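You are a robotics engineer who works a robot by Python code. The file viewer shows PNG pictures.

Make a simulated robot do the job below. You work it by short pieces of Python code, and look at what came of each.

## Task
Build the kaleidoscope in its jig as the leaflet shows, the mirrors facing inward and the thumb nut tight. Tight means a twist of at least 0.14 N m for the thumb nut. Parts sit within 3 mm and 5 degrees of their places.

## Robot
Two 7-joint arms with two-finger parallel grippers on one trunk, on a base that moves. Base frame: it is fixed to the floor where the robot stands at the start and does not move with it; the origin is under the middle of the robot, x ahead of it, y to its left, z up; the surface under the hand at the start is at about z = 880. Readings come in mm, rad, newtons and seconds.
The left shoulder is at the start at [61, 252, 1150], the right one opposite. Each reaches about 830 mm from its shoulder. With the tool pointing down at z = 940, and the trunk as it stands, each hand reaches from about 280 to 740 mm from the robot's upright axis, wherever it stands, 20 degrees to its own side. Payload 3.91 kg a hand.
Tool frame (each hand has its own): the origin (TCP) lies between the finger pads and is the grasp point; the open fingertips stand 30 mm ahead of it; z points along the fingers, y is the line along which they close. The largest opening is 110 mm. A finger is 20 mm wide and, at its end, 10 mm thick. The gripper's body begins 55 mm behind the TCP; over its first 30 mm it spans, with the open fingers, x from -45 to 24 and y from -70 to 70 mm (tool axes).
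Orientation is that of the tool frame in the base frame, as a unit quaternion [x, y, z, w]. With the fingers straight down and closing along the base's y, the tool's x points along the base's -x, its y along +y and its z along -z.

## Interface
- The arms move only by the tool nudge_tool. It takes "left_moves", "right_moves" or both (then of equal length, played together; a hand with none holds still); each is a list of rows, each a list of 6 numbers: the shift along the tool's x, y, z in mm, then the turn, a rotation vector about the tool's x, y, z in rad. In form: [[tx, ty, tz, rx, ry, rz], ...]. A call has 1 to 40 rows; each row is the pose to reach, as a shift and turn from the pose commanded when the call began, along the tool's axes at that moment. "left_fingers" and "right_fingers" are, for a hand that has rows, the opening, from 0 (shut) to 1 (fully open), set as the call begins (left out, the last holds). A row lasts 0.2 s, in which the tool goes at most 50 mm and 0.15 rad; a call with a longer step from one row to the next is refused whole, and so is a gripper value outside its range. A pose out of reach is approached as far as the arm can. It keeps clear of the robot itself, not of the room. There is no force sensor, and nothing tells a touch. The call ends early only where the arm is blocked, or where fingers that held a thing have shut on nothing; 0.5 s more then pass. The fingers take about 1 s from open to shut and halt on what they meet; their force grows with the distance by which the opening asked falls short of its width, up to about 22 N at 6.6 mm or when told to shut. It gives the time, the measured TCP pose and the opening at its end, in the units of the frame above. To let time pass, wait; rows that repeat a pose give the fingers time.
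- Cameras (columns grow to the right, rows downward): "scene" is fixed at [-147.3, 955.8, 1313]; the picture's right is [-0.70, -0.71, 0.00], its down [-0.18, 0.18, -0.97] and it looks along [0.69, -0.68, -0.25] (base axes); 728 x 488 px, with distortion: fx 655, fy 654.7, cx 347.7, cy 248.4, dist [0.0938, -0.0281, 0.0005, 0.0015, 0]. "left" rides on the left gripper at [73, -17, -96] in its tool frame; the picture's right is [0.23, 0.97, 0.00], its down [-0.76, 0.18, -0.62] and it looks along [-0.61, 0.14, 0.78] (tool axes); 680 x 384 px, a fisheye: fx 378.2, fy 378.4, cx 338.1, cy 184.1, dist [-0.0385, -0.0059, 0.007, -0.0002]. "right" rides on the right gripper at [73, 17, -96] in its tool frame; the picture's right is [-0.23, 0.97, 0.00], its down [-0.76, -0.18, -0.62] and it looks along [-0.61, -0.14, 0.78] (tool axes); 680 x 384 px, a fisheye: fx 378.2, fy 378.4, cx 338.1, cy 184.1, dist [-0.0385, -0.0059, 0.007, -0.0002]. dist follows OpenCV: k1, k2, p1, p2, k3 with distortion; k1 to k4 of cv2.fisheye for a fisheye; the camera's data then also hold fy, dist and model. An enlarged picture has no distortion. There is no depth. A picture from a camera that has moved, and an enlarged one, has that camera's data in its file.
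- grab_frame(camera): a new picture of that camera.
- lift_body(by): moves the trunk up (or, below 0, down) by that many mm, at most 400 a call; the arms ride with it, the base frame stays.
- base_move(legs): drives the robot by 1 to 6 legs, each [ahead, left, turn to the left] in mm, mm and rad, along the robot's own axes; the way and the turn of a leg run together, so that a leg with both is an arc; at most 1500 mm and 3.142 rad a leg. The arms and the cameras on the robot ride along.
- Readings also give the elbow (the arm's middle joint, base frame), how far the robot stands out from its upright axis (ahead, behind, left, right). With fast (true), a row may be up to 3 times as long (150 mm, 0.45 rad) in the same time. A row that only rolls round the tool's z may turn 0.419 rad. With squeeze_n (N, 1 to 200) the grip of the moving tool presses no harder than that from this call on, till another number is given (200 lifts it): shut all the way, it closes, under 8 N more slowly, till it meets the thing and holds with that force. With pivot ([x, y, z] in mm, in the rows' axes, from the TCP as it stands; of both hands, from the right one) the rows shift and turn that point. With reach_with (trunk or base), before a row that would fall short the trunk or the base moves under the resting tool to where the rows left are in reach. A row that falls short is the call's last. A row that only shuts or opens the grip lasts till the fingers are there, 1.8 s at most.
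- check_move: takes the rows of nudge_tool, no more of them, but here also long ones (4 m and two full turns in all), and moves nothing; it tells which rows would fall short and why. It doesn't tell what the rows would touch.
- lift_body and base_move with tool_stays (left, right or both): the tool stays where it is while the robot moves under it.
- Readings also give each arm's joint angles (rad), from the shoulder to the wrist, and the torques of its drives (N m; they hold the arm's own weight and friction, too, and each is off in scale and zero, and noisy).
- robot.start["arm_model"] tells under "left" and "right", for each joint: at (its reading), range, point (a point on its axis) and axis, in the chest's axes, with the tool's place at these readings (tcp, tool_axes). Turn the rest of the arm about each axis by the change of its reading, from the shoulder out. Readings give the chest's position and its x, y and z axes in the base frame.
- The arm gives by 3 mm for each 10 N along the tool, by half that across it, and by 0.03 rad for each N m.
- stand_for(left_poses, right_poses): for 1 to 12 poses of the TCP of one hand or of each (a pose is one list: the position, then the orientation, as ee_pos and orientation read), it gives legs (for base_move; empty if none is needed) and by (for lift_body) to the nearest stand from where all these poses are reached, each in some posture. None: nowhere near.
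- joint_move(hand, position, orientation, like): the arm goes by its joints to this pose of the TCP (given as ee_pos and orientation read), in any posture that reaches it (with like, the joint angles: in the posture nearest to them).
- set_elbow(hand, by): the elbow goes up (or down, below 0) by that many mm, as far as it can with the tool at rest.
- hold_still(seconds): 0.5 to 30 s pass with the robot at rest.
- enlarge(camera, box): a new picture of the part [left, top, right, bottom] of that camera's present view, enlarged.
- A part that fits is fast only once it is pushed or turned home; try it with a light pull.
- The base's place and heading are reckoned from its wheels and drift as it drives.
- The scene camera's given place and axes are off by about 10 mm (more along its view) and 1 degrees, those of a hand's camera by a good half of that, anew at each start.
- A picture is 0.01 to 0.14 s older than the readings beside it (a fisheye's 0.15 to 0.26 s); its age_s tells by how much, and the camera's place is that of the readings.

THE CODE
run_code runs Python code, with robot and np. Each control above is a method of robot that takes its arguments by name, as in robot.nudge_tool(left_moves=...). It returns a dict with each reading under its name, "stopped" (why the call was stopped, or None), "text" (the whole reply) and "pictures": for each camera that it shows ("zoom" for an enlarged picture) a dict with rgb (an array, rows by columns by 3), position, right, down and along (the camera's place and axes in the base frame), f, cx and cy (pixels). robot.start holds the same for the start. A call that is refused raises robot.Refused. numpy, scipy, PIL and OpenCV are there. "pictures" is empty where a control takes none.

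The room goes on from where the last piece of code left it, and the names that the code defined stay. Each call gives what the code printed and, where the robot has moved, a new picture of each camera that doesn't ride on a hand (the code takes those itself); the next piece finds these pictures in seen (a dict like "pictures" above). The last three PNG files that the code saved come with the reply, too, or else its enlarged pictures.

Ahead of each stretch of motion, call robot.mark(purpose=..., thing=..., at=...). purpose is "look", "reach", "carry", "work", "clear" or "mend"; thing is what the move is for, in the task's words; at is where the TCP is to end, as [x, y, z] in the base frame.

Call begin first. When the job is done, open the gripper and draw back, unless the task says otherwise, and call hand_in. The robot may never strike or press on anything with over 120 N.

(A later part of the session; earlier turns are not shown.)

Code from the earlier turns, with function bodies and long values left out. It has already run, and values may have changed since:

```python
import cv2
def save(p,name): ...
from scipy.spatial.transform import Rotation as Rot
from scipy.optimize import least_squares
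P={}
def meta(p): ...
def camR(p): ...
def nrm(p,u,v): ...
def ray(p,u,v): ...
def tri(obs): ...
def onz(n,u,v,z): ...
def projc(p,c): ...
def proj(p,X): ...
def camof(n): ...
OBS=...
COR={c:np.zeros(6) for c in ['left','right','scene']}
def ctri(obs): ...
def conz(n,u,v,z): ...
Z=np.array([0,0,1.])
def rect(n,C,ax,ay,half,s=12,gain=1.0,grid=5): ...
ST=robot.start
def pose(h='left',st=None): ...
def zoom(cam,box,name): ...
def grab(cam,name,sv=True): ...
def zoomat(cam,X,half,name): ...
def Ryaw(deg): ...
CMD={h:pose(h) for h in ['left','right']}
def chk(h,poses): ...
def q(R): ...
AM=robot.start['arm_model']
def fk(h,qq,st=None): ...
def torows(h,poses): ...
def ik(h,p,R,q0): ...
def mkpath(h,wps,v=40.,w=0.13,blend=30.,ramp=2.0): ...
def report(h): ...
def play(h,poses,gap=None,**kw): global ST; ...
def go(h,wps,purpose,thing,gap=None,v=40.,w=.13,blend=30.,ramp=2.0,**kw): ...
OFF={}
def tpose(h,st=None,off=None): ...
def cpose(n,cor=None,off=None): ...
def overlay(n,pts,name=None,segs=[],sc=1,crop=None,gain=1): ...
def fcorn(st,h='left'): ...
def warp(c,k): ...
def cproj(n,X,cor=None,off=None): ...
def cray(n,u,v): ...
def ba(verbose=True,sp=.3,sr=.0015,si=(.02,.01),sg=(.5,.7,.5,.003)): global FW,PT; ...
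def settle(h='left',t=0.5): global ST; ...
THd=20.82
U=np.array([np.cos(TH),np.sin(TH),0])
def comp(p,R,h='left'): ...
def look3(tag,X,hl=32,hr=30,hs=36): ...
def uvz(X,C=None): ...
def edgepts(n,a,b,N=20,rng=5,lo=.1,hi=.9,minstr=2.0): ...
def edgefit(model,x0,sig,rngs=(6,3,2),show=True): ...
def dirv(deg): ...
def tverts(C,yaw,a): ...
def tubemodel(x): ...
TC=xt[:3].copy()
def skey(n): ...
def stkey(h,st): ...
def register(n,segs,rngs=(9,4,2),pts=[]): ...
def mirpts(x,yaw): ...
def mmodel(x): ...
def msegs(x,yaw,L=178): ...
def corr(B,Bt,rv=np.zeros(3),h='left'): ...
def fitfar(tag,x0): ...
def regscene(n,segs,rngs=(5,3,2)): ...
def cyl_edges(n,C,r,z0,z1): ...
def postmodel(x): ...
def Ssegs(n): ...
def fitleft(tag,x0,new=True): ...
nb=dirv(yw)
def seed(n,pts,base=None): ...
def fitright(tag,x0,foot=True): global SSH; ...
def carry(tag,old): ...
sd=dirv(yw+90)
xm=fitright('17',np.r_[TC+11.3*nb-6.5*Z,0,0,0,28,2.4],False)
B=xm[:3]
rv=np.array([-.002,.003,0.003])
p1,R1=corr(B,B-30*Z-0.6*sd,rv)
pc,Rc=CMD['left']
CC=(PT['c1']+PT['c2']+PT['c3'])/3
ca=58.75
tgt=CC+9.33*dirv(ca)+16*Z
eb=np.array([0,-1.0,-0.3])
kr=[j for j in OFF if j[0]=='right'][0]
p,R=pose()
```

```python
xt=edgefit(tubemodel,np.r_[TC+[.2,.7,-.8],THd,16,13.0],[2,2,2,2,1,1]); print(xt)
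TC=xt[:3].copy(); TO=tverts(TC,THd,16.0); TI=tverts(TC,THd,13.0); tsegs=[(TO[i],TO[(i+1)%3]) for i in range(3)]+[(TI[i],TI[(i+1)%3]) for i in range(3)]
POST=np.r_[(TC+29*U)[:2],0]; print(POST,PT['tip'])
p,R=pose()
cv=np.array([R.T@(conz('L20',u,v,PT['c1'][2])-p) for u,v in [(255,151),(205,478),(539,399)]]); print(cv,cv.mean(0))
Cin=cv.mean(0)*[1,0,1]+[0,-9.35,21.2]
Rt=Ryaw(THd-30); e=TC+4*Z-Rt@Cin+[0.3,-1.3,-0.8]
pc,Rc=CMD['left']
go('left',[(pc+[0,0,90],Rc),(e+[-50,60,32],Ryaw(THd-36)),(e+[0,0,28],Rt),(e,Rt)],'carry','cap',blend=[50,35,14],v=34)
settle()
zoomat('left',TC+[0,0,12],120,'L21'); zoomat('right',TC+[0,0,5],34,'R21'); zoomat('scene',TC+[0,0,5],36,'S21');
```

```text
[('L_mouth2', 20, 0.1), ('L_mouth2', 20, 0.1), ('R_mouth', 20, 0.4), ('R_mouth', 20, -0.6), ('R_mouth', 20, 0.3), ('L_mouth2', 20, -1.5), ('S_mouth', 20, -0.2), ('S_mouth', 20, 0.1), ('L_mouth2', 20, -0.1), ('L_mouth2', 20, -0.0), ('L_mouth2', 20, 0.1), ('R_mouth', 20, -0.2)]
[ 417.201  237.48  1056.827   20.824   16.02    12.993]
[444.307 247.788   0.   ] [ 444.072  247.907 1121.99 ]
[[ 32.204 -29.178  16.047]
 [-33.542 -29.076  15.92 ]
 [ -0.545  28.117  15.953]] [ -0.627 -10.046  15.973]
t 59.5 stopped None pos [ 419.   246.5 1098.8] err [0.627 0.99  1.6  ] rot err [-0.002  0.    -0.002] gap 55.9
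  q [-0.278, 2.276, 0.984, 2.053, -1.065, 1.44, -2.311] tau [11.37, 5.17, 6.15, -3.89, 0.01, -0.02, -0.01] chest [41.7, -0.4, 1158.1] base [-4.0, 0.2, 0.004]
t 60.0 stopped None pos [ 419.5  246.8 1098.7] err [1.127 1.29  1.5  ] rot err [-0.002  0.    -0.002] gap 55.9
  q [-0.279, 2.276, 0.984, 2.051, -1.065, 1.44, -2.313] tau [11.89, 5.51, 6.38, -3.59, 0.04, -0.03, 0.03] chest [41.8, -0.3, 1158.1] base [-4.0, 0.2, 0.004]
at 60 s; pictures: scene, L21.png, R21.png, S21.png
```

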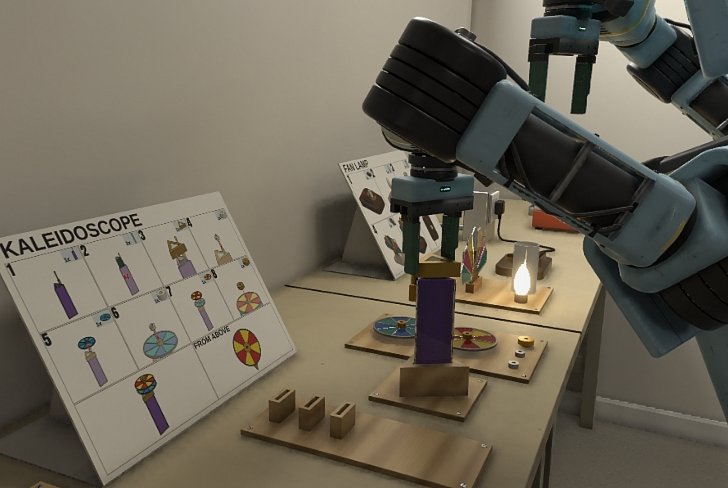

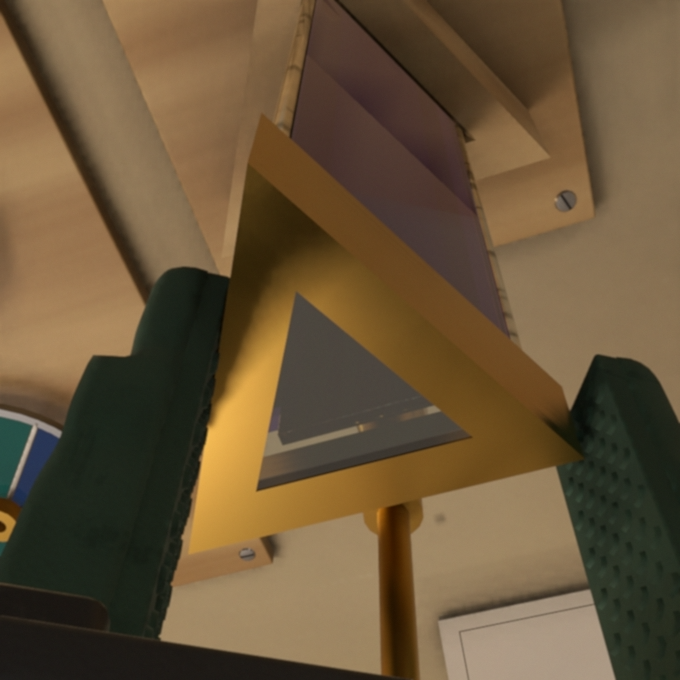

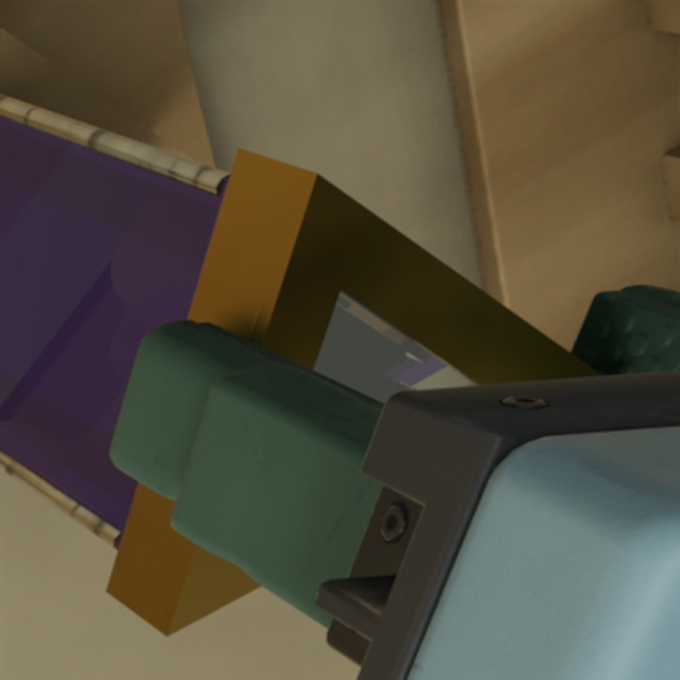

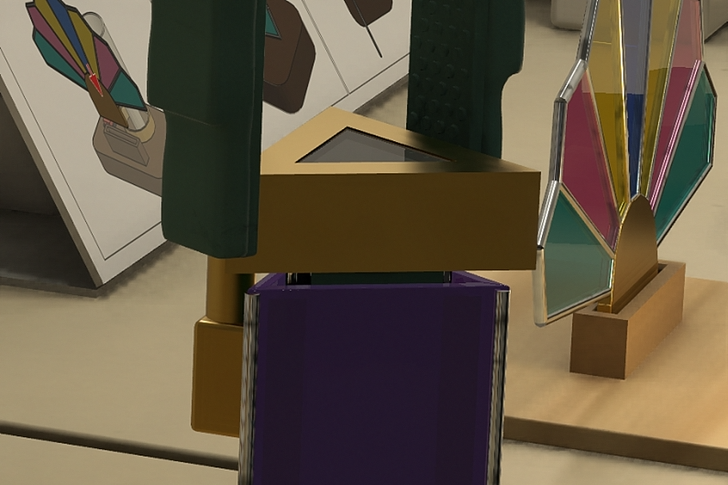

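```python
ROFF=OFF[kr].copy()
seed('R19',[(TO[0],226,138),(TO[1],101,563),(TO[2],511,332)],ROFF)
register('R19',[(TO[2],TO[0],.1,.9),(TO[1],TO[2],.03,.17),(TO[1],TO[2],.88,.98),(TI[0],TI[1],.03,.15),(TI[0],TI[1],.3,.8)],(5,3,2))
OFF[skey('R21')]=OFF[skey('R19')].copy()
def track(n0,n1,uv,half=22,rng=14):
    "where the patch at uv of picture n0 lies in n1, less where it would lie by geometry"
    u,v=uv; X=conz(n0,u,v,TC[2]); pu,pv=cproj(n1,X)[0]; iu,iv=int(round(pu)),int(round(pv))
    a=P[n0]['rgb'][v-half:v+half+1,u-half:u+half+1]; b=P[n1]['rgb'][iv-half-rng:iv+half+rng+1,iu-half-rng:iu+half+rng+1]
    r=cv2.matchTemplate(b,a,cv2.TM_CCOEFF_NORMED); _,mx,_,l=cv2.minMaxLoc(r)
    return X,iu+l[0]-rng,iv+l[1]-rng,mx
t=[track('R19','R21',uv) for uv in [(150,122),(80,92),(55,522)]]; print(t)
seed('R21',[x[:3] for x in t],OFF[skey('R19')])
seed('S21',[(TO[0],510,287),(TO[2],245,291)])
def capv(x): 
    D=Rot.from_rotvec(x[3:6]).as_matrix()
    return [[x[:3]+D@(2*x[6]*dirv(THd+d)+h*Z) for d in (180,-60,60)] for h in (0,x[7])]
ob=[(1,0,'R21',318,175),(1,0,'S21',541,172),(0,0,'R21',239,149),(0,0,'S21',535,270),(1,1,'R21',169,636),(1,1,'S21',339,109),(0,1,'R21',106,590),(0,2,'S21',224,274)]
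s=least_squares(lambda x:np.r_[np.concatenate([cproj(n,capv(x)[a][b])[0]-[u,v] for a,b,n,u,v in ob]),x[3:5]/.004],np.r_[TC+4*Z,0,0,0,18.8,21.2],x_scale=[1,1,1,.02,.02,.02,1,1])
xc=s.x; print(xc[:3]-TC,xc[3:],s.fun)
def csegs(x):
    v=capv(x); return [(v[a][i],v[a][(i+1)%3]) for a in (0,1) for i in range(3)]+[(v[0][i],v[1][i]) for i in range(3)]
for n in ['L21','R21','S21']: overlay(n,[POST+1072.8*Z,PT['J4']],segs=tsegs[:3]+csegs(xc),gain=1.3)
```

```text
seed [ 0.053  0.422  0.118  1.776 -0.496 -2.099] [ 0.198 -0.729 -0.812  0.081  0.49   0.708]
[('R19', 20, 0.0), ('R19', 20, -0.0), ('R19', 20, 0.0), ('R19', 20, 0.1), ('R19', 20, 0.0)]
reg R19 [ 0.106  0.964 -0.178  1.327  0.248 -3.748]
[(array([ 383.067,  216.174, 1056.827]), 161, 163, 0.9660910964012146), (array([ 377.231,  206.73 , 1056.827]), 102, 138, 0.962291955947876), (array([ 434.131,  210.101, 1056.827]), 78, 515, 0.9775442481040955)]
seed [ 0.279  1.052 -0.351  1.439 -0.128 -3.108] [ 0.951  0.946 -1.331 -0.382  0.466 -0.622]
scene shift [0.109 0.434]
[0.131 0.006 4.669] [-0.002 -0.002 -0.011 18.644 21.016] [-0.399 -1.417 -1.795 -0.258 -0.436 -0.588 -1.054 -0.41  -2.263 -2.457 -6.322 -3.673 -1.057 -1.326  1.25  -1.292 -0.59  -0.548]
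at 60 s; pictures: ov_L21.png, ov_R21.png, ov_S21.png
```

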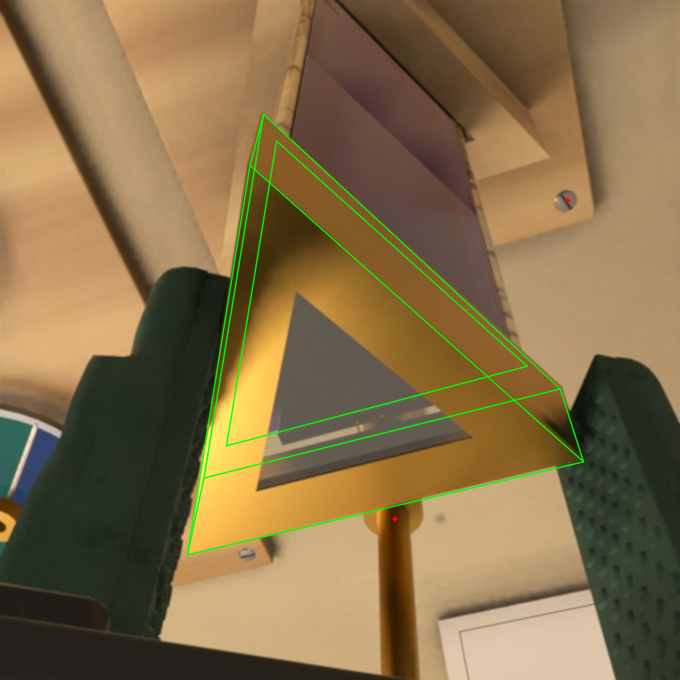

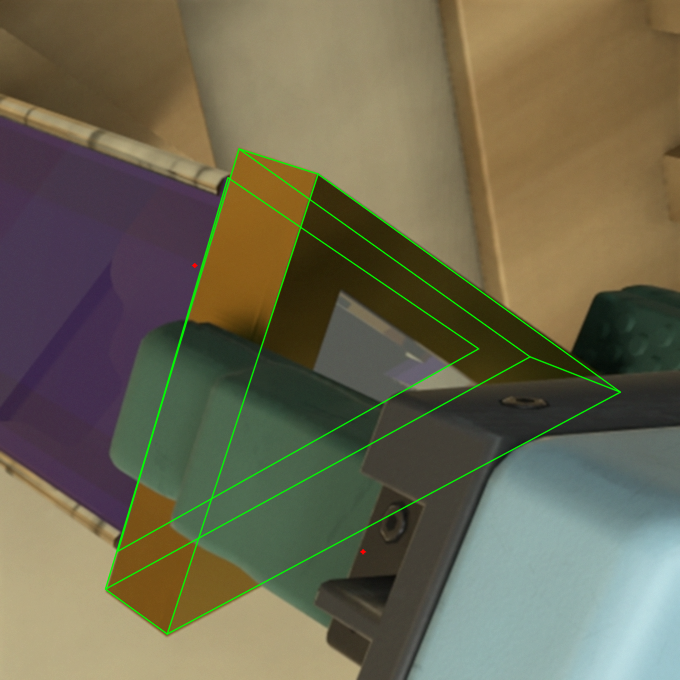

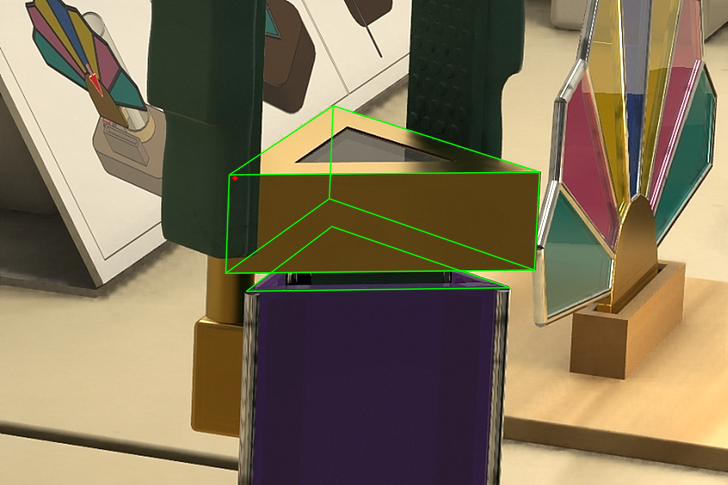

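```python
z21=pose()[0][2]; tau21=np.array(ST['left_joint torques'])
go('left',[corr(xc[:3],TC+[-0.1,0,-7.5],np.array([0,0,.008]))],'work','cap',v=4,ramp=1)
settle()
print('descended',z21-pose()[0][2],np.array(ST['left_joint torques'])-tau21)
zoomat('left',TC+[0,0,12],120,'L22'); zoomat('right',TC+[0,0,5],34,'R22'); zoomat('scene',TC+[0,0,5],36,'S22');
```

```text
t 61.1 stopped None pos [ 417.2  247.6 1087.1] err [-0.867  2.079  2.069] rot err [-0.002 -0.004 -0.004] gap 55.9
  q [-0.291, 2.271, 0.969, 2.07, -1.087, 1.414, -2.297] tau [9.59, 4.88, 4.73, -2.34, -0.04, 0.0, 0.03] chest [41.7, -0.5, 1158.2] base [-4.0, 0.2, 0.004]
t 61.6 stopped None pos [ 417.2  247.6 1087.1] err [-0.867  2.079  2.069] rot err [-0.004 -0.002 -0.004] gap 55.9
  q [-0.291, 2.271, 0.969, 2.068, -1.087, 1.414, -2.297] tau [10.26, 5.15, 5.05, -2.56, 0.02, 0.07, 0.04] chest [41.7, -0.5, 1158.1] base [-4.0, 0.2, 0.004]
descended 11.600000000000136 [-1.63 -0.36 -1.33  1.03 -0.02  0.1   0.01]
at 62 s; pictures: scene, L22.png, R22.png, S22.png
```

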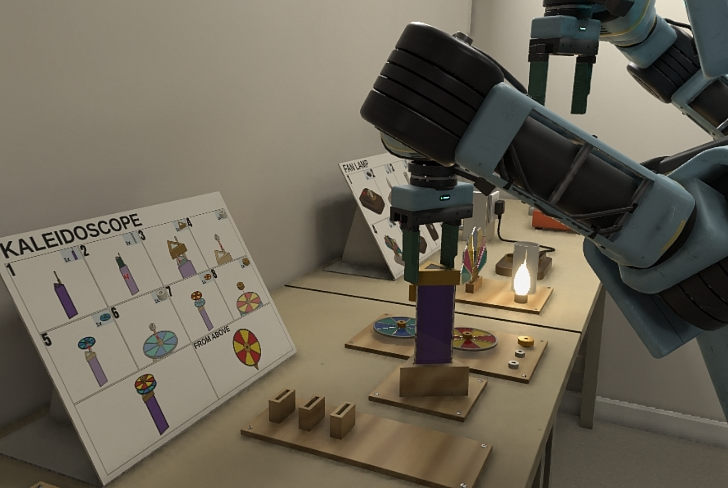

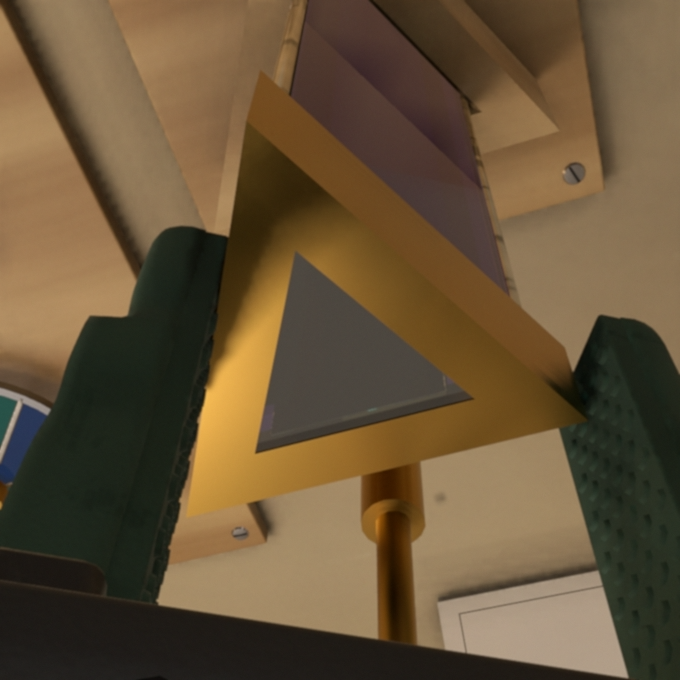

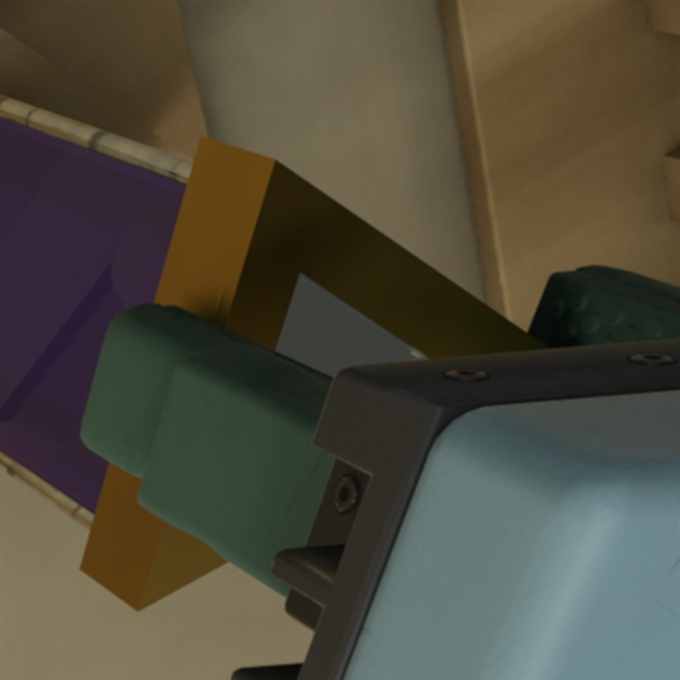

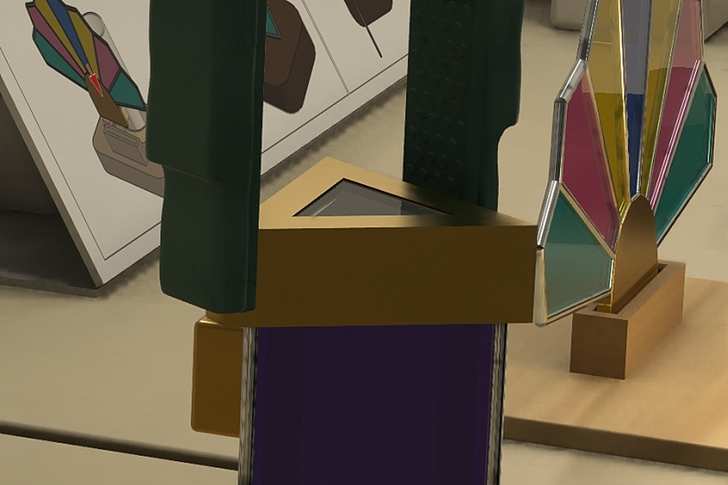

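```python
def wrench(tau0,h='left'):
    p,R,pts,ax=fk(h,ST[h+'_joint angles']); J=np.hstack([np.cross(ax,(p-pts)/1000.),ax])
    d=-(np.array(ST[h+'_joint torques'])-tau0); w=1/np.array([.3,.3,.2,.2,.04,.04,.03])
    A=np.vstack([J*w[:,None],np.diag([0,0,0,5,5,1.])]); return np.linalg.lstsq(A,np.r_[d*w,np.zeros(6)],rcond=None)[0]
print('F',wrench(tau21))
pc,Rc=CMD['left']
go('left',[(pc-2*Z,Rc)],'work','cap',v=2,ramp=0)
print('F',wrench(tau21))
zoomat('scene',TC+[0,0,5],36,'S23')
print([P[n][k] for n in ['S22','S23'] for k in ['cx','cy']])
save(cv2.resize(np.hstack([P[n]['rgb'][190:350,430:570] for n in ['S22','S23']]),None,fx=3,fy=3,interpolation=cv2.INTER_CUBIC),'cmp.png')
```

```text
F [ 1.148 -0.678  4.894  0.037  0.177 -0.008]
t 62.1 stopped None pos [ 417.3  247.3 1087.1] err [-0.767  1.779  4.069] rot err [-0.002 -0.004 -0.002] gap 55.9
  q [-0.293, 2.272, 0.969, 2.068, -1.087, 1.412, -2.297] tau [8.53, 5.6, 4.3, -2.37, 0.03, -0.19, 0.01] chest [41.6, -0.4, 1158.1] base [-4.0, 0.2, 0.004]
F [-0.502  0.766  8.751 -0.004 -0.001  0.021]
[-219.1, 76.9, -219.1, 76.9]
at 62 s; pictures: scene, S23.png, cmp.png
```

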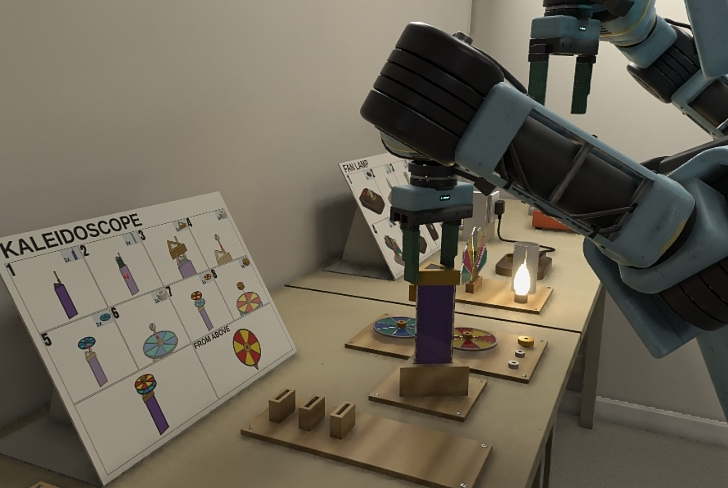

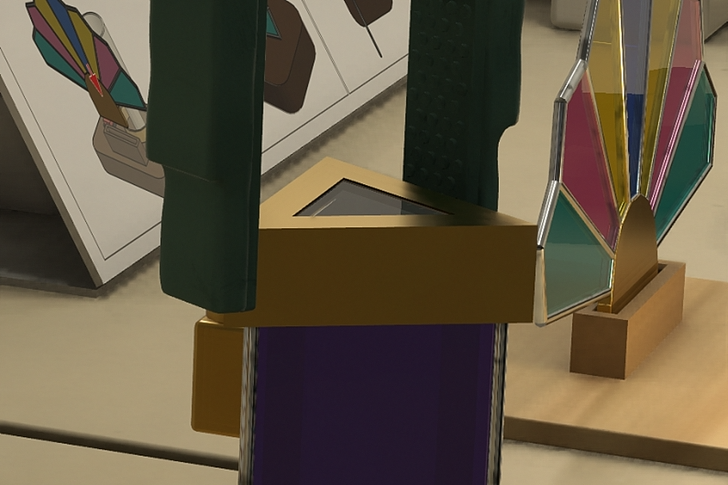

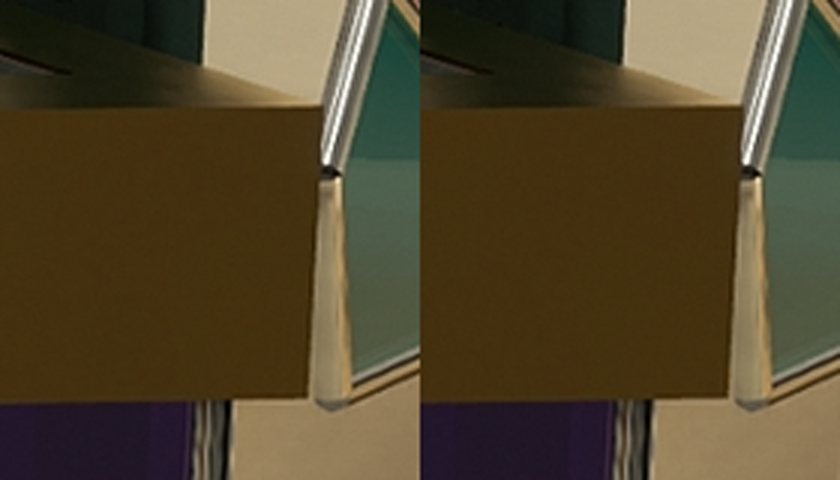

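```python
zoom('right',[130,90,310,270],'R23l'); zoom('scene',[440,205,600,315],'S23l')
def simpath(h,wps,q0,st):
    out=[]; p0,R0_=fk(h,q0,st)[:2]
    for p,R in wps:
        p=np.array(p,float); n=int(max(np.linalg.norm(p-p0)/25,Rot.from_matrix(R@R0_.T).magnitude()/.15,1)); rv=Rot.from_matrix(R@R0_.T).as_rotvec()
        for t in np.linspace(0,1,n+1)[1:]:
            pt=p0+(p-p0)*t; Rt=Rot.from_rotvec(rv*t).as_matrix()@R0_; lo,hi=np.array(AM[h]['range']).T; qq=q0
            def f(x):
                pp,RR,_,_=fk(h,x,st); return np.r_[(pp-pt),200*Rot.from_matrix(RR@Rt.T).as_rotvec(),0.5*(x-qq)]
            s=least_squares(f,np.clip(q0,lo+.02,hi-.02),bounds=(lo+.01,hi-.01)); q0=s.x
        p0,R0_=p,R; el=fk(h,q0,st)[2][3]; print(p,q0,round(np.linalg.norm(s.fun[:6]),1),'elbow',el,uvz(el,0))
    return q0
def turned(st,a):
    D=Rot.from_euler('z',a).as_matrix(); o=np.array([-4,0.2,0]); s=dict(st); s['chest position']=o+D@(np.array(st['chest position'])-o); s['chest axes']=(D@np.array(st['chest axes']).T).T; return s
st2=turned(ST,0.36); Rr_=Ryaw(40)
wp=[]
for k in ['spB','blue','spA','red','nut']:
    wp+=[(PT[k]+[0,0,24],Rr_),(np.r_[PT[k][:2],1100],Rr_),(POST+1165*Z,Rr_),(POST+1110*Z,Rr_),(POST+1165*Z,Rr_)]
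simpath('right',wp,np.array(ST['right_joint angles']),st2)
print(robot.stand_for(right_poses=[list(map(float,np.r_[p,q(R)])) for p,R in [wp[0],wp[2],wp[3],wp[5],wp[20]]])['text'])
```

```text
[374.542  82.244 918.848] [ 1.984  0.429 -1.666  2.077 -1.651  1.49  -1.827] 0.0 elbow [ 478.36  -207.194 1135.999] [ 373.48  -363.69  1135.999]
[ 374.542   82.244 1100.   ] [ 2.273  0.415 -1.399  1.986 -1.242  1.722 -1.863] 0.0 elbow [ 467.654 -206.74  1234.34 ] [ 363.635 -359.46  1234.34 ]
[ 444.307  247.788 1165.   ] [ 2.373 -0.104 -1.431  1.024 -1.313  1.835 -2.292] 0.0 elbow [ 408.341  -45.996 1267.416] [ 365.329 -188.13  1267.416]
[ 444.307  247.788 1110.   ] [ 2.285 -0.063 -1.476  1.145 -1.356  1.748 -2.239] 0.0 elbow [ 423.987  -54.207 1239.479] [ 377.035 -201.367 1239.479]
[ 444.307  247.788 1165.   ] [ 2.372 -0.104 -1.431  1.024 -1.313  1.835 -2.292] 0.0 elbow [ 408.348  -45.988 1267.39 ] [ 365.338 -188.126 1267.39 ]
[590.644 105.12  932.823] [ 2.003  0.352 -1.632  1.282 -1.565  1.504 -2.549] 0.0 elbow [ 477.04  -181.176 1143.082] [ 381.495 -338.901 1143.082]
[ 590.644  105.12  1100.   ] [ 2.249  0.31  -1.521  1.175 -1.411  1.766 -2.593] 0.0 elbow [ 466.924 -170.286 1225.842] [ 375.909 -325.127 1225.842]
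[ 444.307  247.788 1165.   ] [ 2.381 -0.103 -1.446  1.024 -1.298  1.826 -2.295] 0.0 elbow [ 407.71   -46.563 1269.612] [ 364.537 -188.436 1269.612]
[ 444.307  247.788 1110.   ] [ 2.294 -0.063 -1.491  1.145 -1.341  1.738 -2.241] 0.0 elbow [ 423.405  -54.677 1242.078] [ 376.323 -201.599 1242.078]
[ 444.307  247.788 1165.   ] [ 2.381 -0.103 -1.446  1.024 -1.298  1.826 -2.295] 0.0 elbow [ 407.718  -46.556 1269.584] [ 364.547 -188.433 1269.584]
[392.284  35.294 918.837] [ 2.011  0.588 -1.699  2.166 -1.65   1.465 -1.896] 0.0 elbow [ 475.442 -259.939 1143.652] [ 352.005 -411.953 1143.652]
[ 392.284   35.294 1100.   ] [ 2.313  0.576 -1.438  2.072 -1.21   1.702 -1.942] 0.0 elbow [ 462.952 -260.857 1239.207] [ 340.005 -408.372 1239.207]
[ 444.307  247.788 1165.   ] [ 2.396 -0.101 -1.472  1.024 -1.272  1.811 -2.3  ] 0.0 elbow [ 406.529  -47.496 1273.426] [ 363.102 -188.888 1273.426]
[ 444.307  247.788 1110.   ] [ 2.311 -0.062 -1.518  1.145 -1.316  1.721 -2.246] 0.0 elbow [ 422.294  -55.43  1246.595] [ 375.018 -201.908 1246.595]
[ 444.307  247.788 1165.   ] [ 2.396 -0.101 -1.472  1.024 -1.272  1.811 -2.3  ] 0.0 elbow [ 406.539  -47.488 1273.395] [ 363.114 -188.884 1273.395]
[478.328  62.686 932.679] [ 2.053  0.54  -1.695  1.847 -1.57   1.461 -2.174] 0.0 elbow [ 477.24  -244.153 1156.401] [ 359.297 -397.837 1156.401]
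[ 478.328   62.686 1100.   ] [ 2.308  0.518 -1.52   1.755 -1.284  1.713 -2.216] 0.0 elbow [ 465.544 -241.32  1238.088] [ 349.372 -391.032 1238.088]
[ 444.307  247.788 1165.   ] [ 2.409 -0.1   -1.495  1.024 -1.25   1.798 -2.304] 0.0 elbow [ 405.438  -48.232 1276.669] [ 361.821 -189.188 1276.669]
[ 444.307  247.788 1110.   ] [ 2.325 -0.061 -1.54   1.145 -1.294  1.706 -2.25 ] 0.0 elbow [ 421.249  -56.004 1250.436] [ 373.837 -202.073 1250.436]
[ 444.307  247.788 1165.   ] [ 2.408 -0.1   -1.494  1.024 -1.25   1.798 -2.304] 0.0 elbow [ 405.45   -48.224 1276.634] [ 361.834 -189.185 1276.634]
[410.076 -11.472 923.717] [ 2.072  0.747 -1.754  2.232 -1.63   1.431 -1.994] 0.0 elbow [ 463.759 -312.178 1158.273] [ 322.518 -456.628 1158.273]
[ 410.076  -11.472 1100.   ] [ 2.378  0.736 -1.51   2.134 -1.181  1.68  -2.052] 0.0 elbow [ 448.421 -314.47  1245.252] [ 307.366 -453.319 1245.252]
[ 444.307  247.788 1165.   ] [ 2.428 -0.099 -1.529  1.024 -1.216  1.778 -2.311] 0.0 elbow [ 403.597  -49.265 1281.674] [ 359.732 -189.5   1281.674]
[ 444.307  247.788 1110.   ] [ 2.347 -0.061 -1.575  1.145 -1.26   1.683 -2.257] 0.0 elbow [ 419.453  -56.772 1256.365] [ 371.884 -202.152 1256.365]
[ 444.307  247.788 1165.   ] [ 2.428 -0.099 -1.529  1.024 -1.216  1.778 -2.311] 0.0 elbow [ 403.611  -49.257 1281.635] [ 359.749 -189.498 1281.635]
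legs: [[75.0, 150.0, 0.0]]
by: 0.0
at 62 s; pictures: scene, R23l.png, S23l.png
```

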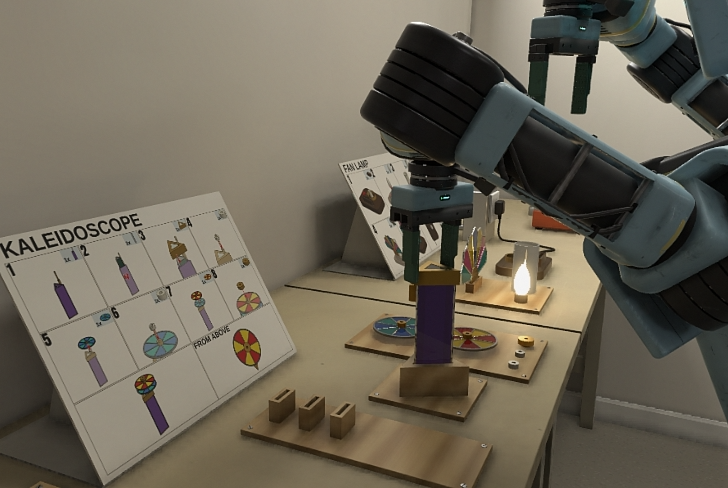

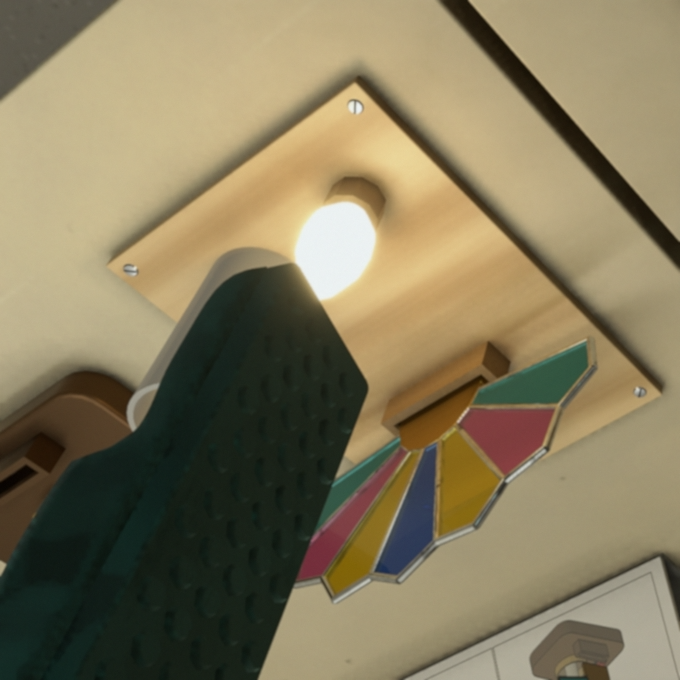

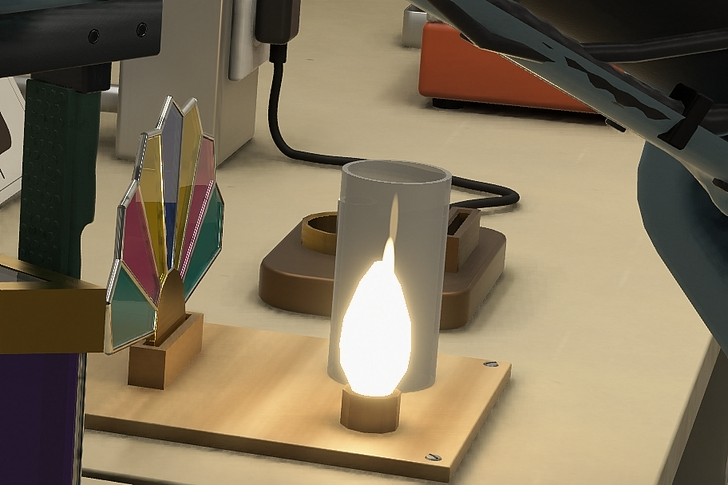

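```python
print('fan top',ctri([('R23l',400,582),('S23l',170,97)]),'chimney foot',conz('S23l',383,378,887),'bulb',conz('S23l',370,422,887))
f=conz('S23l',383,378,887); o,d=cray('S23l',396,172); print('chimney top',o+d*np.linalg.norm((f-o)[:2])/np.linalg.norm(d[:2]))
pc,Rc=CMD['left']
park=np.array([265,285,1220.])
robot.mark(purpose='clear',thing='cap',at=[float(x) for x in park])
play('left',[(pc+2.5*Z,Rc)],gap=70)
assert ST['left_finger_gap']>62
go('left',[(pc+60*Z-5*U,Rc),(park,Ryaw(0))],'clear','cap',blend=30)
zoomat('scene',TC+[0,0,25],45,'S24'); zoomat('right',TC+[0,0,15],40,'R24')
```

```text
fan top (array([ 672.299, -219.052, 1024.296]), [0.15, 0.15]) chimney foot [ 581.578 -284.467  887.   ] bulb [ 547.979 -218.709  887.   ]
chimney top [ 582.801 -283.747  992.143]
t 62.8 stopped None pos [ 417.6  247.  1086.2] err [-0.467  1.479  0.669] rot err [-0.002 -0.004 -0.002] gap 69.9
  q [-0.291, 2.269, 0.967, 2.073, -1.091, 1.412, -2.295] tau [12.02, 4.83, 6.18, -3.26, 0.01, -0.03, 0.05] chest [41.8, -0.3, 1158.0] base [-4.0, 0.2, 0.004]
t 64.9 stopped None pos [ 265.   284.8 1221.5] err [ 0.  -0.2  1.5] rot err [ 0.002 -0.004 -0.004] gap 69.9
  q [0.18, 2.028, 1.11, 2.243, -0.7, 1.824, -2.032] tau [5.08, 8.23, 4.04, -4.81, 0.07, 0.05, 0.07] chest [42.8, -0.1, 1159.0] base [-4.0, 0.2, 0.004]
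at 65 s; pictures: scene, S24.png, R24.png
```

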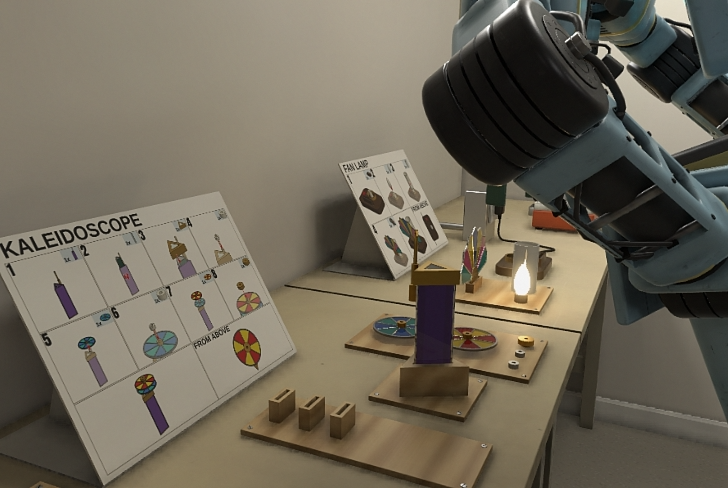

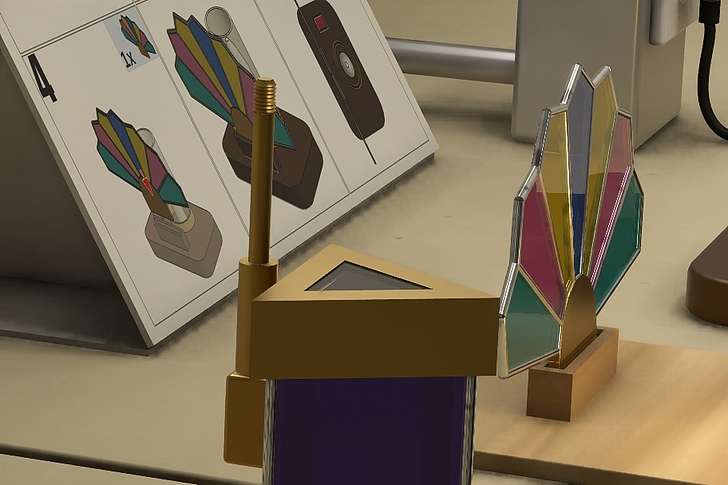

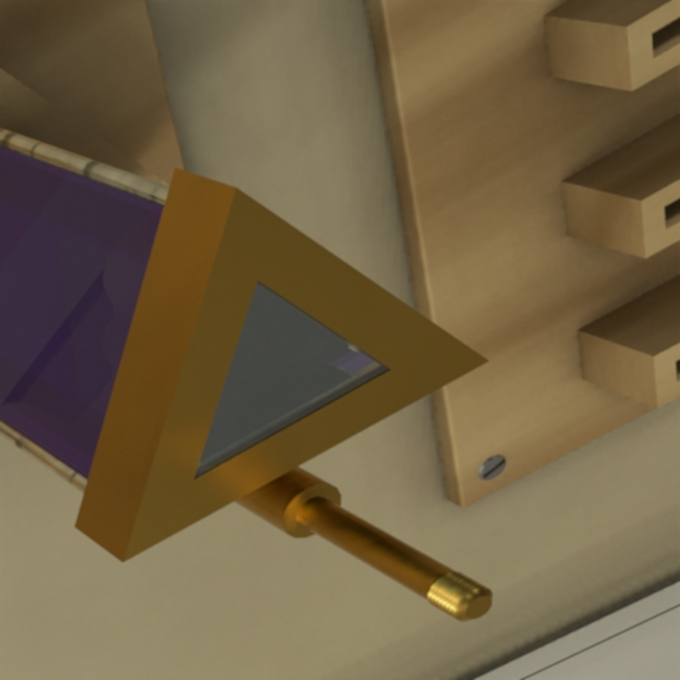

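```python
b0=np.array(ST['robot x, y, heading']); print(ST['stands out'])
D=Rot.from_euler('z',0.36).as_matrix()
robot.mark(purpose='reach',thing='spacer',at=[float(x) for x in D@pose('right')[0]])
ST=robot.base_move(legs=[[0,0,0.36]]); print(ST['text'])
b1=np.array(ST['robot x, y, heading']); D=Rot.from_euler('z',b1[2]-b0[2]).as_matrix()
for h in CMD: CMD[h]=(np.r_[b1[:2],0]+D@(CMD[h][0]-np.r_[b0[:2],0]),D@CMD[h][1])
settle('right'); report('left')
grab('right','R25'); grab('left','L25');
zoom('right',[170,0,480,190],'R25a');
```

```text
[419.0, 286.0, 611.0, 317.0]
time: 66.2
left_ee_pos: [148.8, 360.4, 1221.4]
left_orientation: [-0.176, 0.984, 0.001, 0.001]
left_finger_gap: 69.9
left_joint angles: [0.18, 2.026, 1.108, 2.244, -0.7, 1.824, -2.033]
left_joint torques: [5.39, 8.45, 3.83, -5.0, 0.01, -0.02, 0.04]
left_elbow: [-78.3, 546.5, 1312.7]
right_ee_pos: [328.9, 157.9, 1308.6]
right_orientation: [-0.178, 0.984, -0.001, 0.001]
right_finger_gap: 109.9
right_joint angles: [2.641, 0.038, -1.237, 1.319, -0.993, 2.009, -1.621]
right_joint torques: [13.82, 3.34, 5.66, -3.29, -0.08, 0.03, 0.07]
right_elbow: [385.1, -105.6, 1355.1]
trunk travel left (down, up): [-413.0, 102.0]
robot x, y, heading: [-1.3, 1.4, 0.357]
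stands out: [419.0, 286.0, 612.0, 316.0]
chest position: [39.5, 15.4, 1159.2]
chest axes: [[0.846, 0.3151, -0.43], [-0.3492, 0.9371, -0.0003], [0.4029, 0.1504, 0.9028]]
t 66.7 stopped None pos [ 329.2  157.8 1308.5] err [-2.388 -0.776  0.5  ] rot err [ 0.    -0.002  0.005] gap 109.9
  q [2.641, 0.04, -1.237, 1.319, -0.993, 2.009, -1.621] tau [13.84, 3.1, 5.6, -3.07, -0.04, 0.09, 0.09] chest [39.7, 15.3, 1159.2] base [-1.4, 1.4, 0.357]
t 66.7 stopped None pos [ 149.1  360.3 1221.4] err [-3.554 -1.336  1.4  ] rot err [ 0.002 -0.002  0.001] gap 69.9
  q [0.18, 2.028, 1.108, 2.244, -0.7, 1.824, -2.033] tau [5.17, 8.63, 4.05, -5.14, 0.02, -0.07, 0.01] chest [39.7, 15.3, 1159.2] base [-1.4, 1.4, 0.357]
at 67 s; pictures: scene, R25.png, L25.png, R25a.png
```

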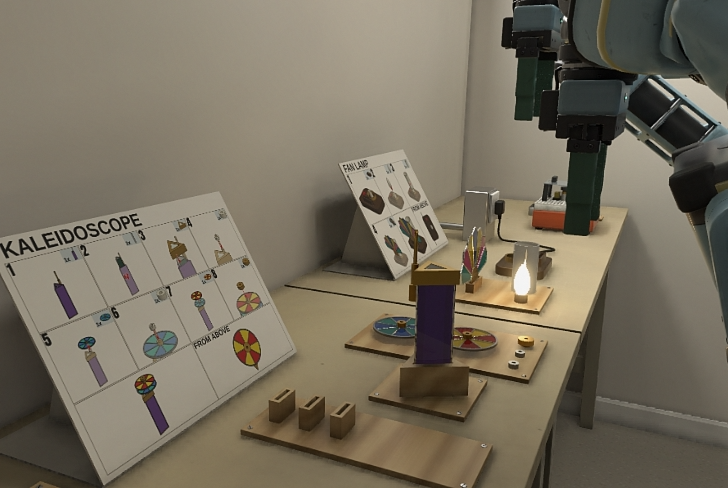

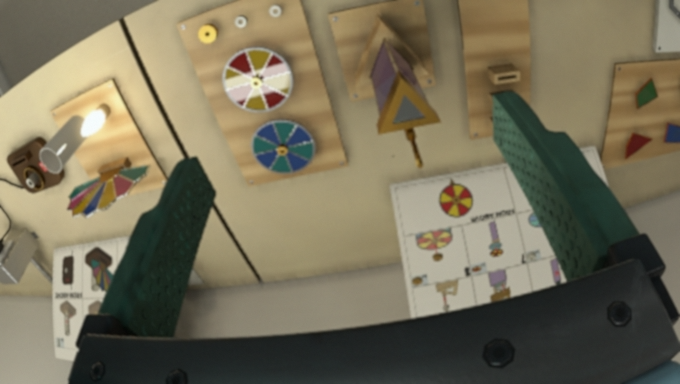

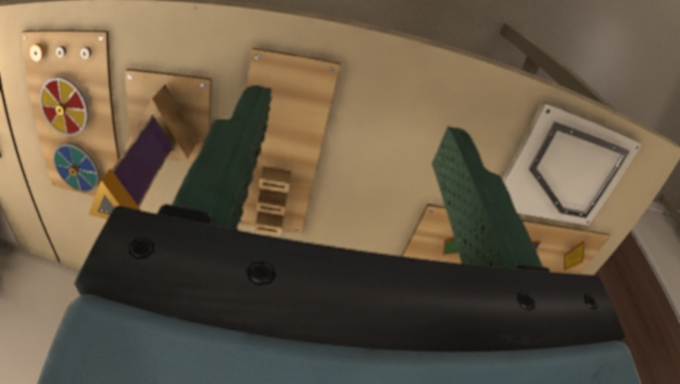

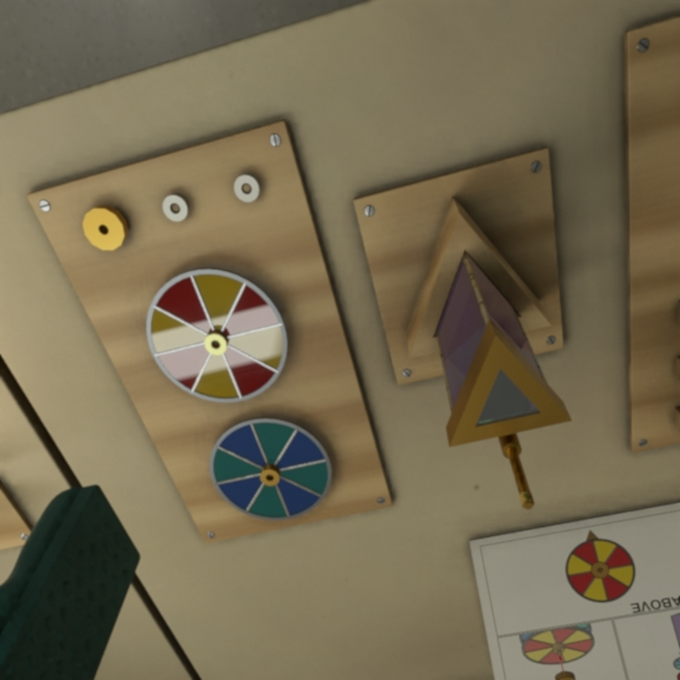

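```python
ob=dict(W1=(44.5,206),W2=(275,140),J1=(369.5,210.5),J2=(536,166),J3=(406,373),J4=(551,340),M1=(643,45),M3=(643,442),W3=(211,535),W4=(381,500),nut=(103.5,229.5),spA=(175,208),spB=(246.5,188),red=(216,344),blue=(269.5,478),tip=(528,504))
# fold the right hand's first station offset into its camera mount
o,Rr=cpose('R0'); Rg_=camR(P['R0']); 
def T(x,X): return Rot.from_euler('z',x[3]).apply(np.array(X)-[440,150,0])+[440,150,0]+x[:3]
def f(x):
    OFF[skey('R25a')]=np.r_[0,0,0,x[4:6],0]
    return np.r_[np.concatenate([cproj('R25a',T(x,PT[k]))[0]-uv for k,uv in ob.items()])/.5,x[4:6]/.002,x[2]/.7]
s=least_squares(f,np.zeros(6),x_scale=[1,1,1,.003,.003,.003]); xd=s.x; print(xd*[1,1,1,1e3,1e3,1e3],s.fun*.5)
PT_old=dict(PT); COR_old={k:v.copy() for k,v in COR.items()}
PT={k:T(xd,v) for k,v in PT.items()}; TC=T(xd,TC); POST=T(xd,POST)*[1,1,0]; THd+=np.degrees(xd[3]); U=dirv(THd); V=dirv(THd+90)
o,Rs=cpose('S24'); Rg_=camR(P['S24']); o2=T(xd,o); R2=Rot.from_euler('z',xd[3]).as_matrix()@Rs
COR['scene']=np.r_[Rg_.T@(o2-P['S24']['position']),Rot.from_matrix(Rg_.T@R2).as_rotvec()]
for k in ['spA','spB','nut','red','blue','tip','sh','W1']: print(k,PT[k])
print(POST,THd)
for h in CMD: CMD[h]=pose(h)
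def side(n,C,half,s=14,gain=1.,grid=2):
    o,_=cpose(n); d=(C-o)*[1,1,0]; d/=np.linalg.norm(d)
    return rect(n,C,np.cross(d,Z),-Z,half,s,gain,grid)
zoomat('scene',PT['spA'],30,'S25p'); zoomat('scene',PT['blue'],26,'S25b'); zoomat('scene',PT['tip']-20*Z,26,'S25t')
save(np.hstack([side('S25p',PT[k],(17,20),12) for k in ['spB','spA','nut']]),'a.png')
save(side('S25b',PT['blue'],(52,36),10),'b.png')
save(side('S25t',PT['tip']-6*Z,(12,12),30,grid=1),'c.png')
```

```text
[-0.254 -2.389  0.212 -3.153 -1.244  0.841] [ 0.376 -0.329 -0.267 -0.132 -0.74   0.243 -0.253  0.656  0.809 -0.177  0.128 -0.232 -0.298 -0.274 -0.002  0.276  0.116 -0.279 -0.061  0.481  0.11  -0.2
 -0.154  0.026 -0.055  0.352 -0.404  0.013  0.1   -0.862  0.566  0.207 -0.311  0.21   0.151]
spA [391.668  33.057 895.048]
spB [374.074  80.061 895.06 ]
nut [409.313 -13.766 899.929]
red [477.798  60.176 908.89 ]
blue [590.247 102.257 909.034]
tip [ 444.126  245.505 1122.202]
sh [ 444.127  245.603 1073.041]
W1 [402.435 -54.908 887.613]
[444.361 245.385   0.   ] 20.63934186017894
at 67 s; pictures: a.png, b.png, c.png
```

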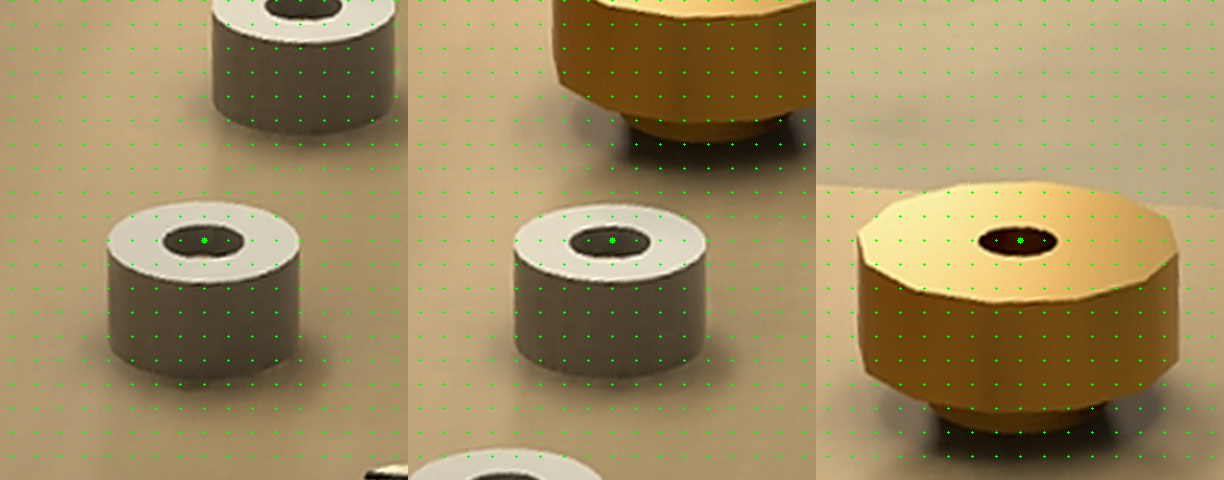

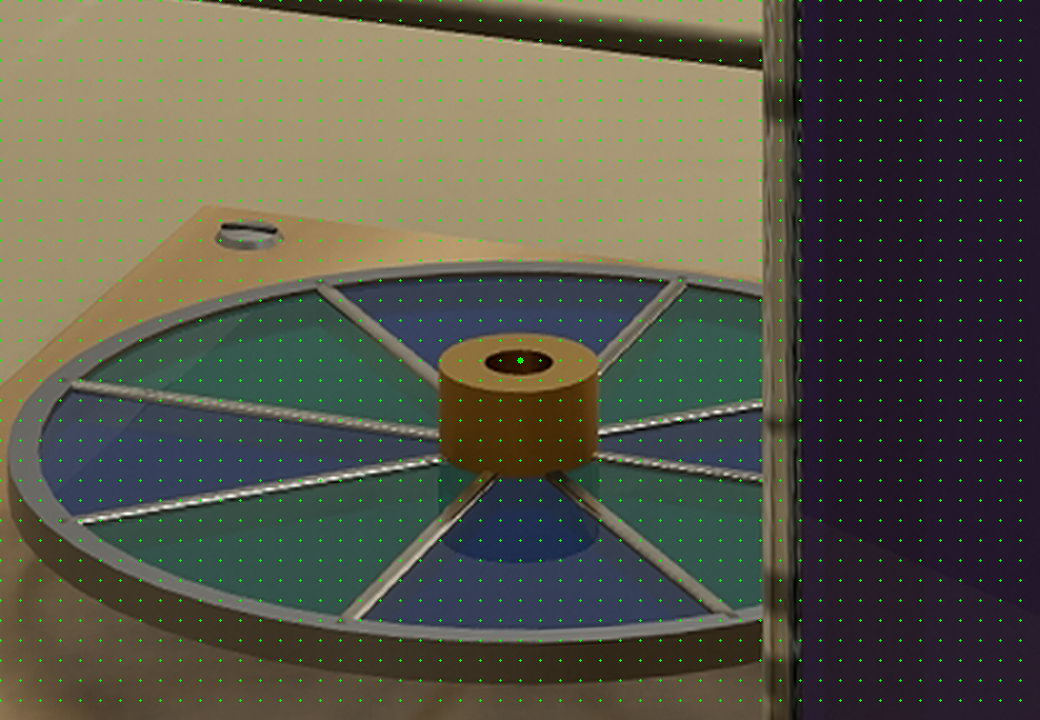

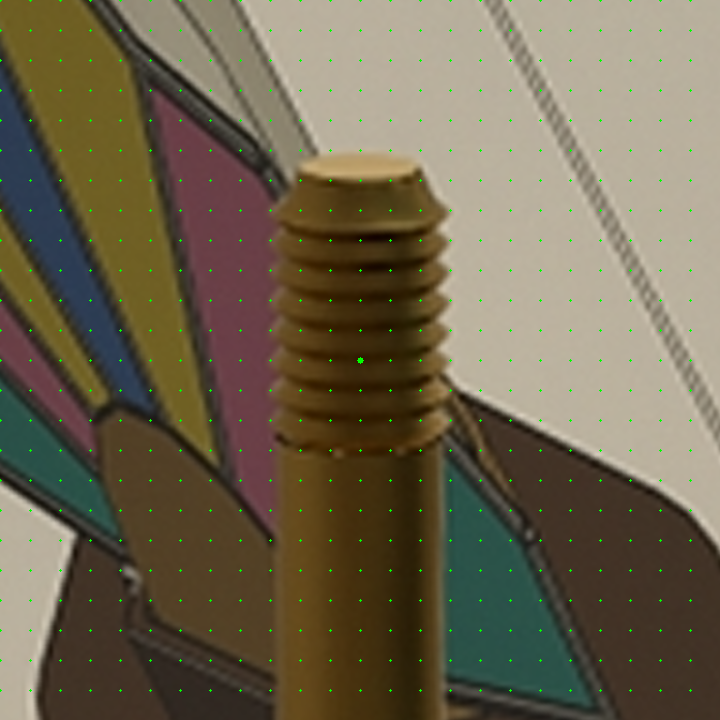

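```python
RR=Ryaw(THd)
tgt=PT['spB']+23.5*Z
go('right',[(tgt+170*Z,RR),(tgt+28*Z,RR)],'reach','spacer',gap=32,blend=110)
settle('right'); print(ST['right_elbow'])
grab('right','R26'); zoomat('right',PT['spB'],60,'R26a'); zoomat('scene',PT['spB']+10*Z,30,'S26');
```

```text
t 69.5 stopped None pos [375.2  80.6 946.6] err [1.126 0.539 0.04 ] rot err [ 0.001 -0.004 -0.002] gap 31.9
  q [2.075, 0.428, -1.676, 2.089, -1.566, 1.477, -1.484] tau [15.1, -1.4, 7.09, 0.18, -0.1, -0.06, 0.09] chest [39.9, 15.1, 1159.6] base [-1.3, 1.4, 0.357]
t 70.0 stopped None pos [374.9  80.6 946.6] err [0.826 0.539 0.04 ] rot err [ 0.001 -0.004 -0.002] gap 31.9
  q [2.075, 0.428, -1.676, 2.089, -1.566, 1.477, -1.484] tau [16.03, -0.97, 7.21, -0.45, 0.03, 0.06, 0.02] chest [39.9, 15.2, 1159.6] base [-1.3, 1.4, 0.357]
[477.1, -211.8, 1165.5]
at 70 s; pictures: scene, R26.png, R26a.png, S26.png
```

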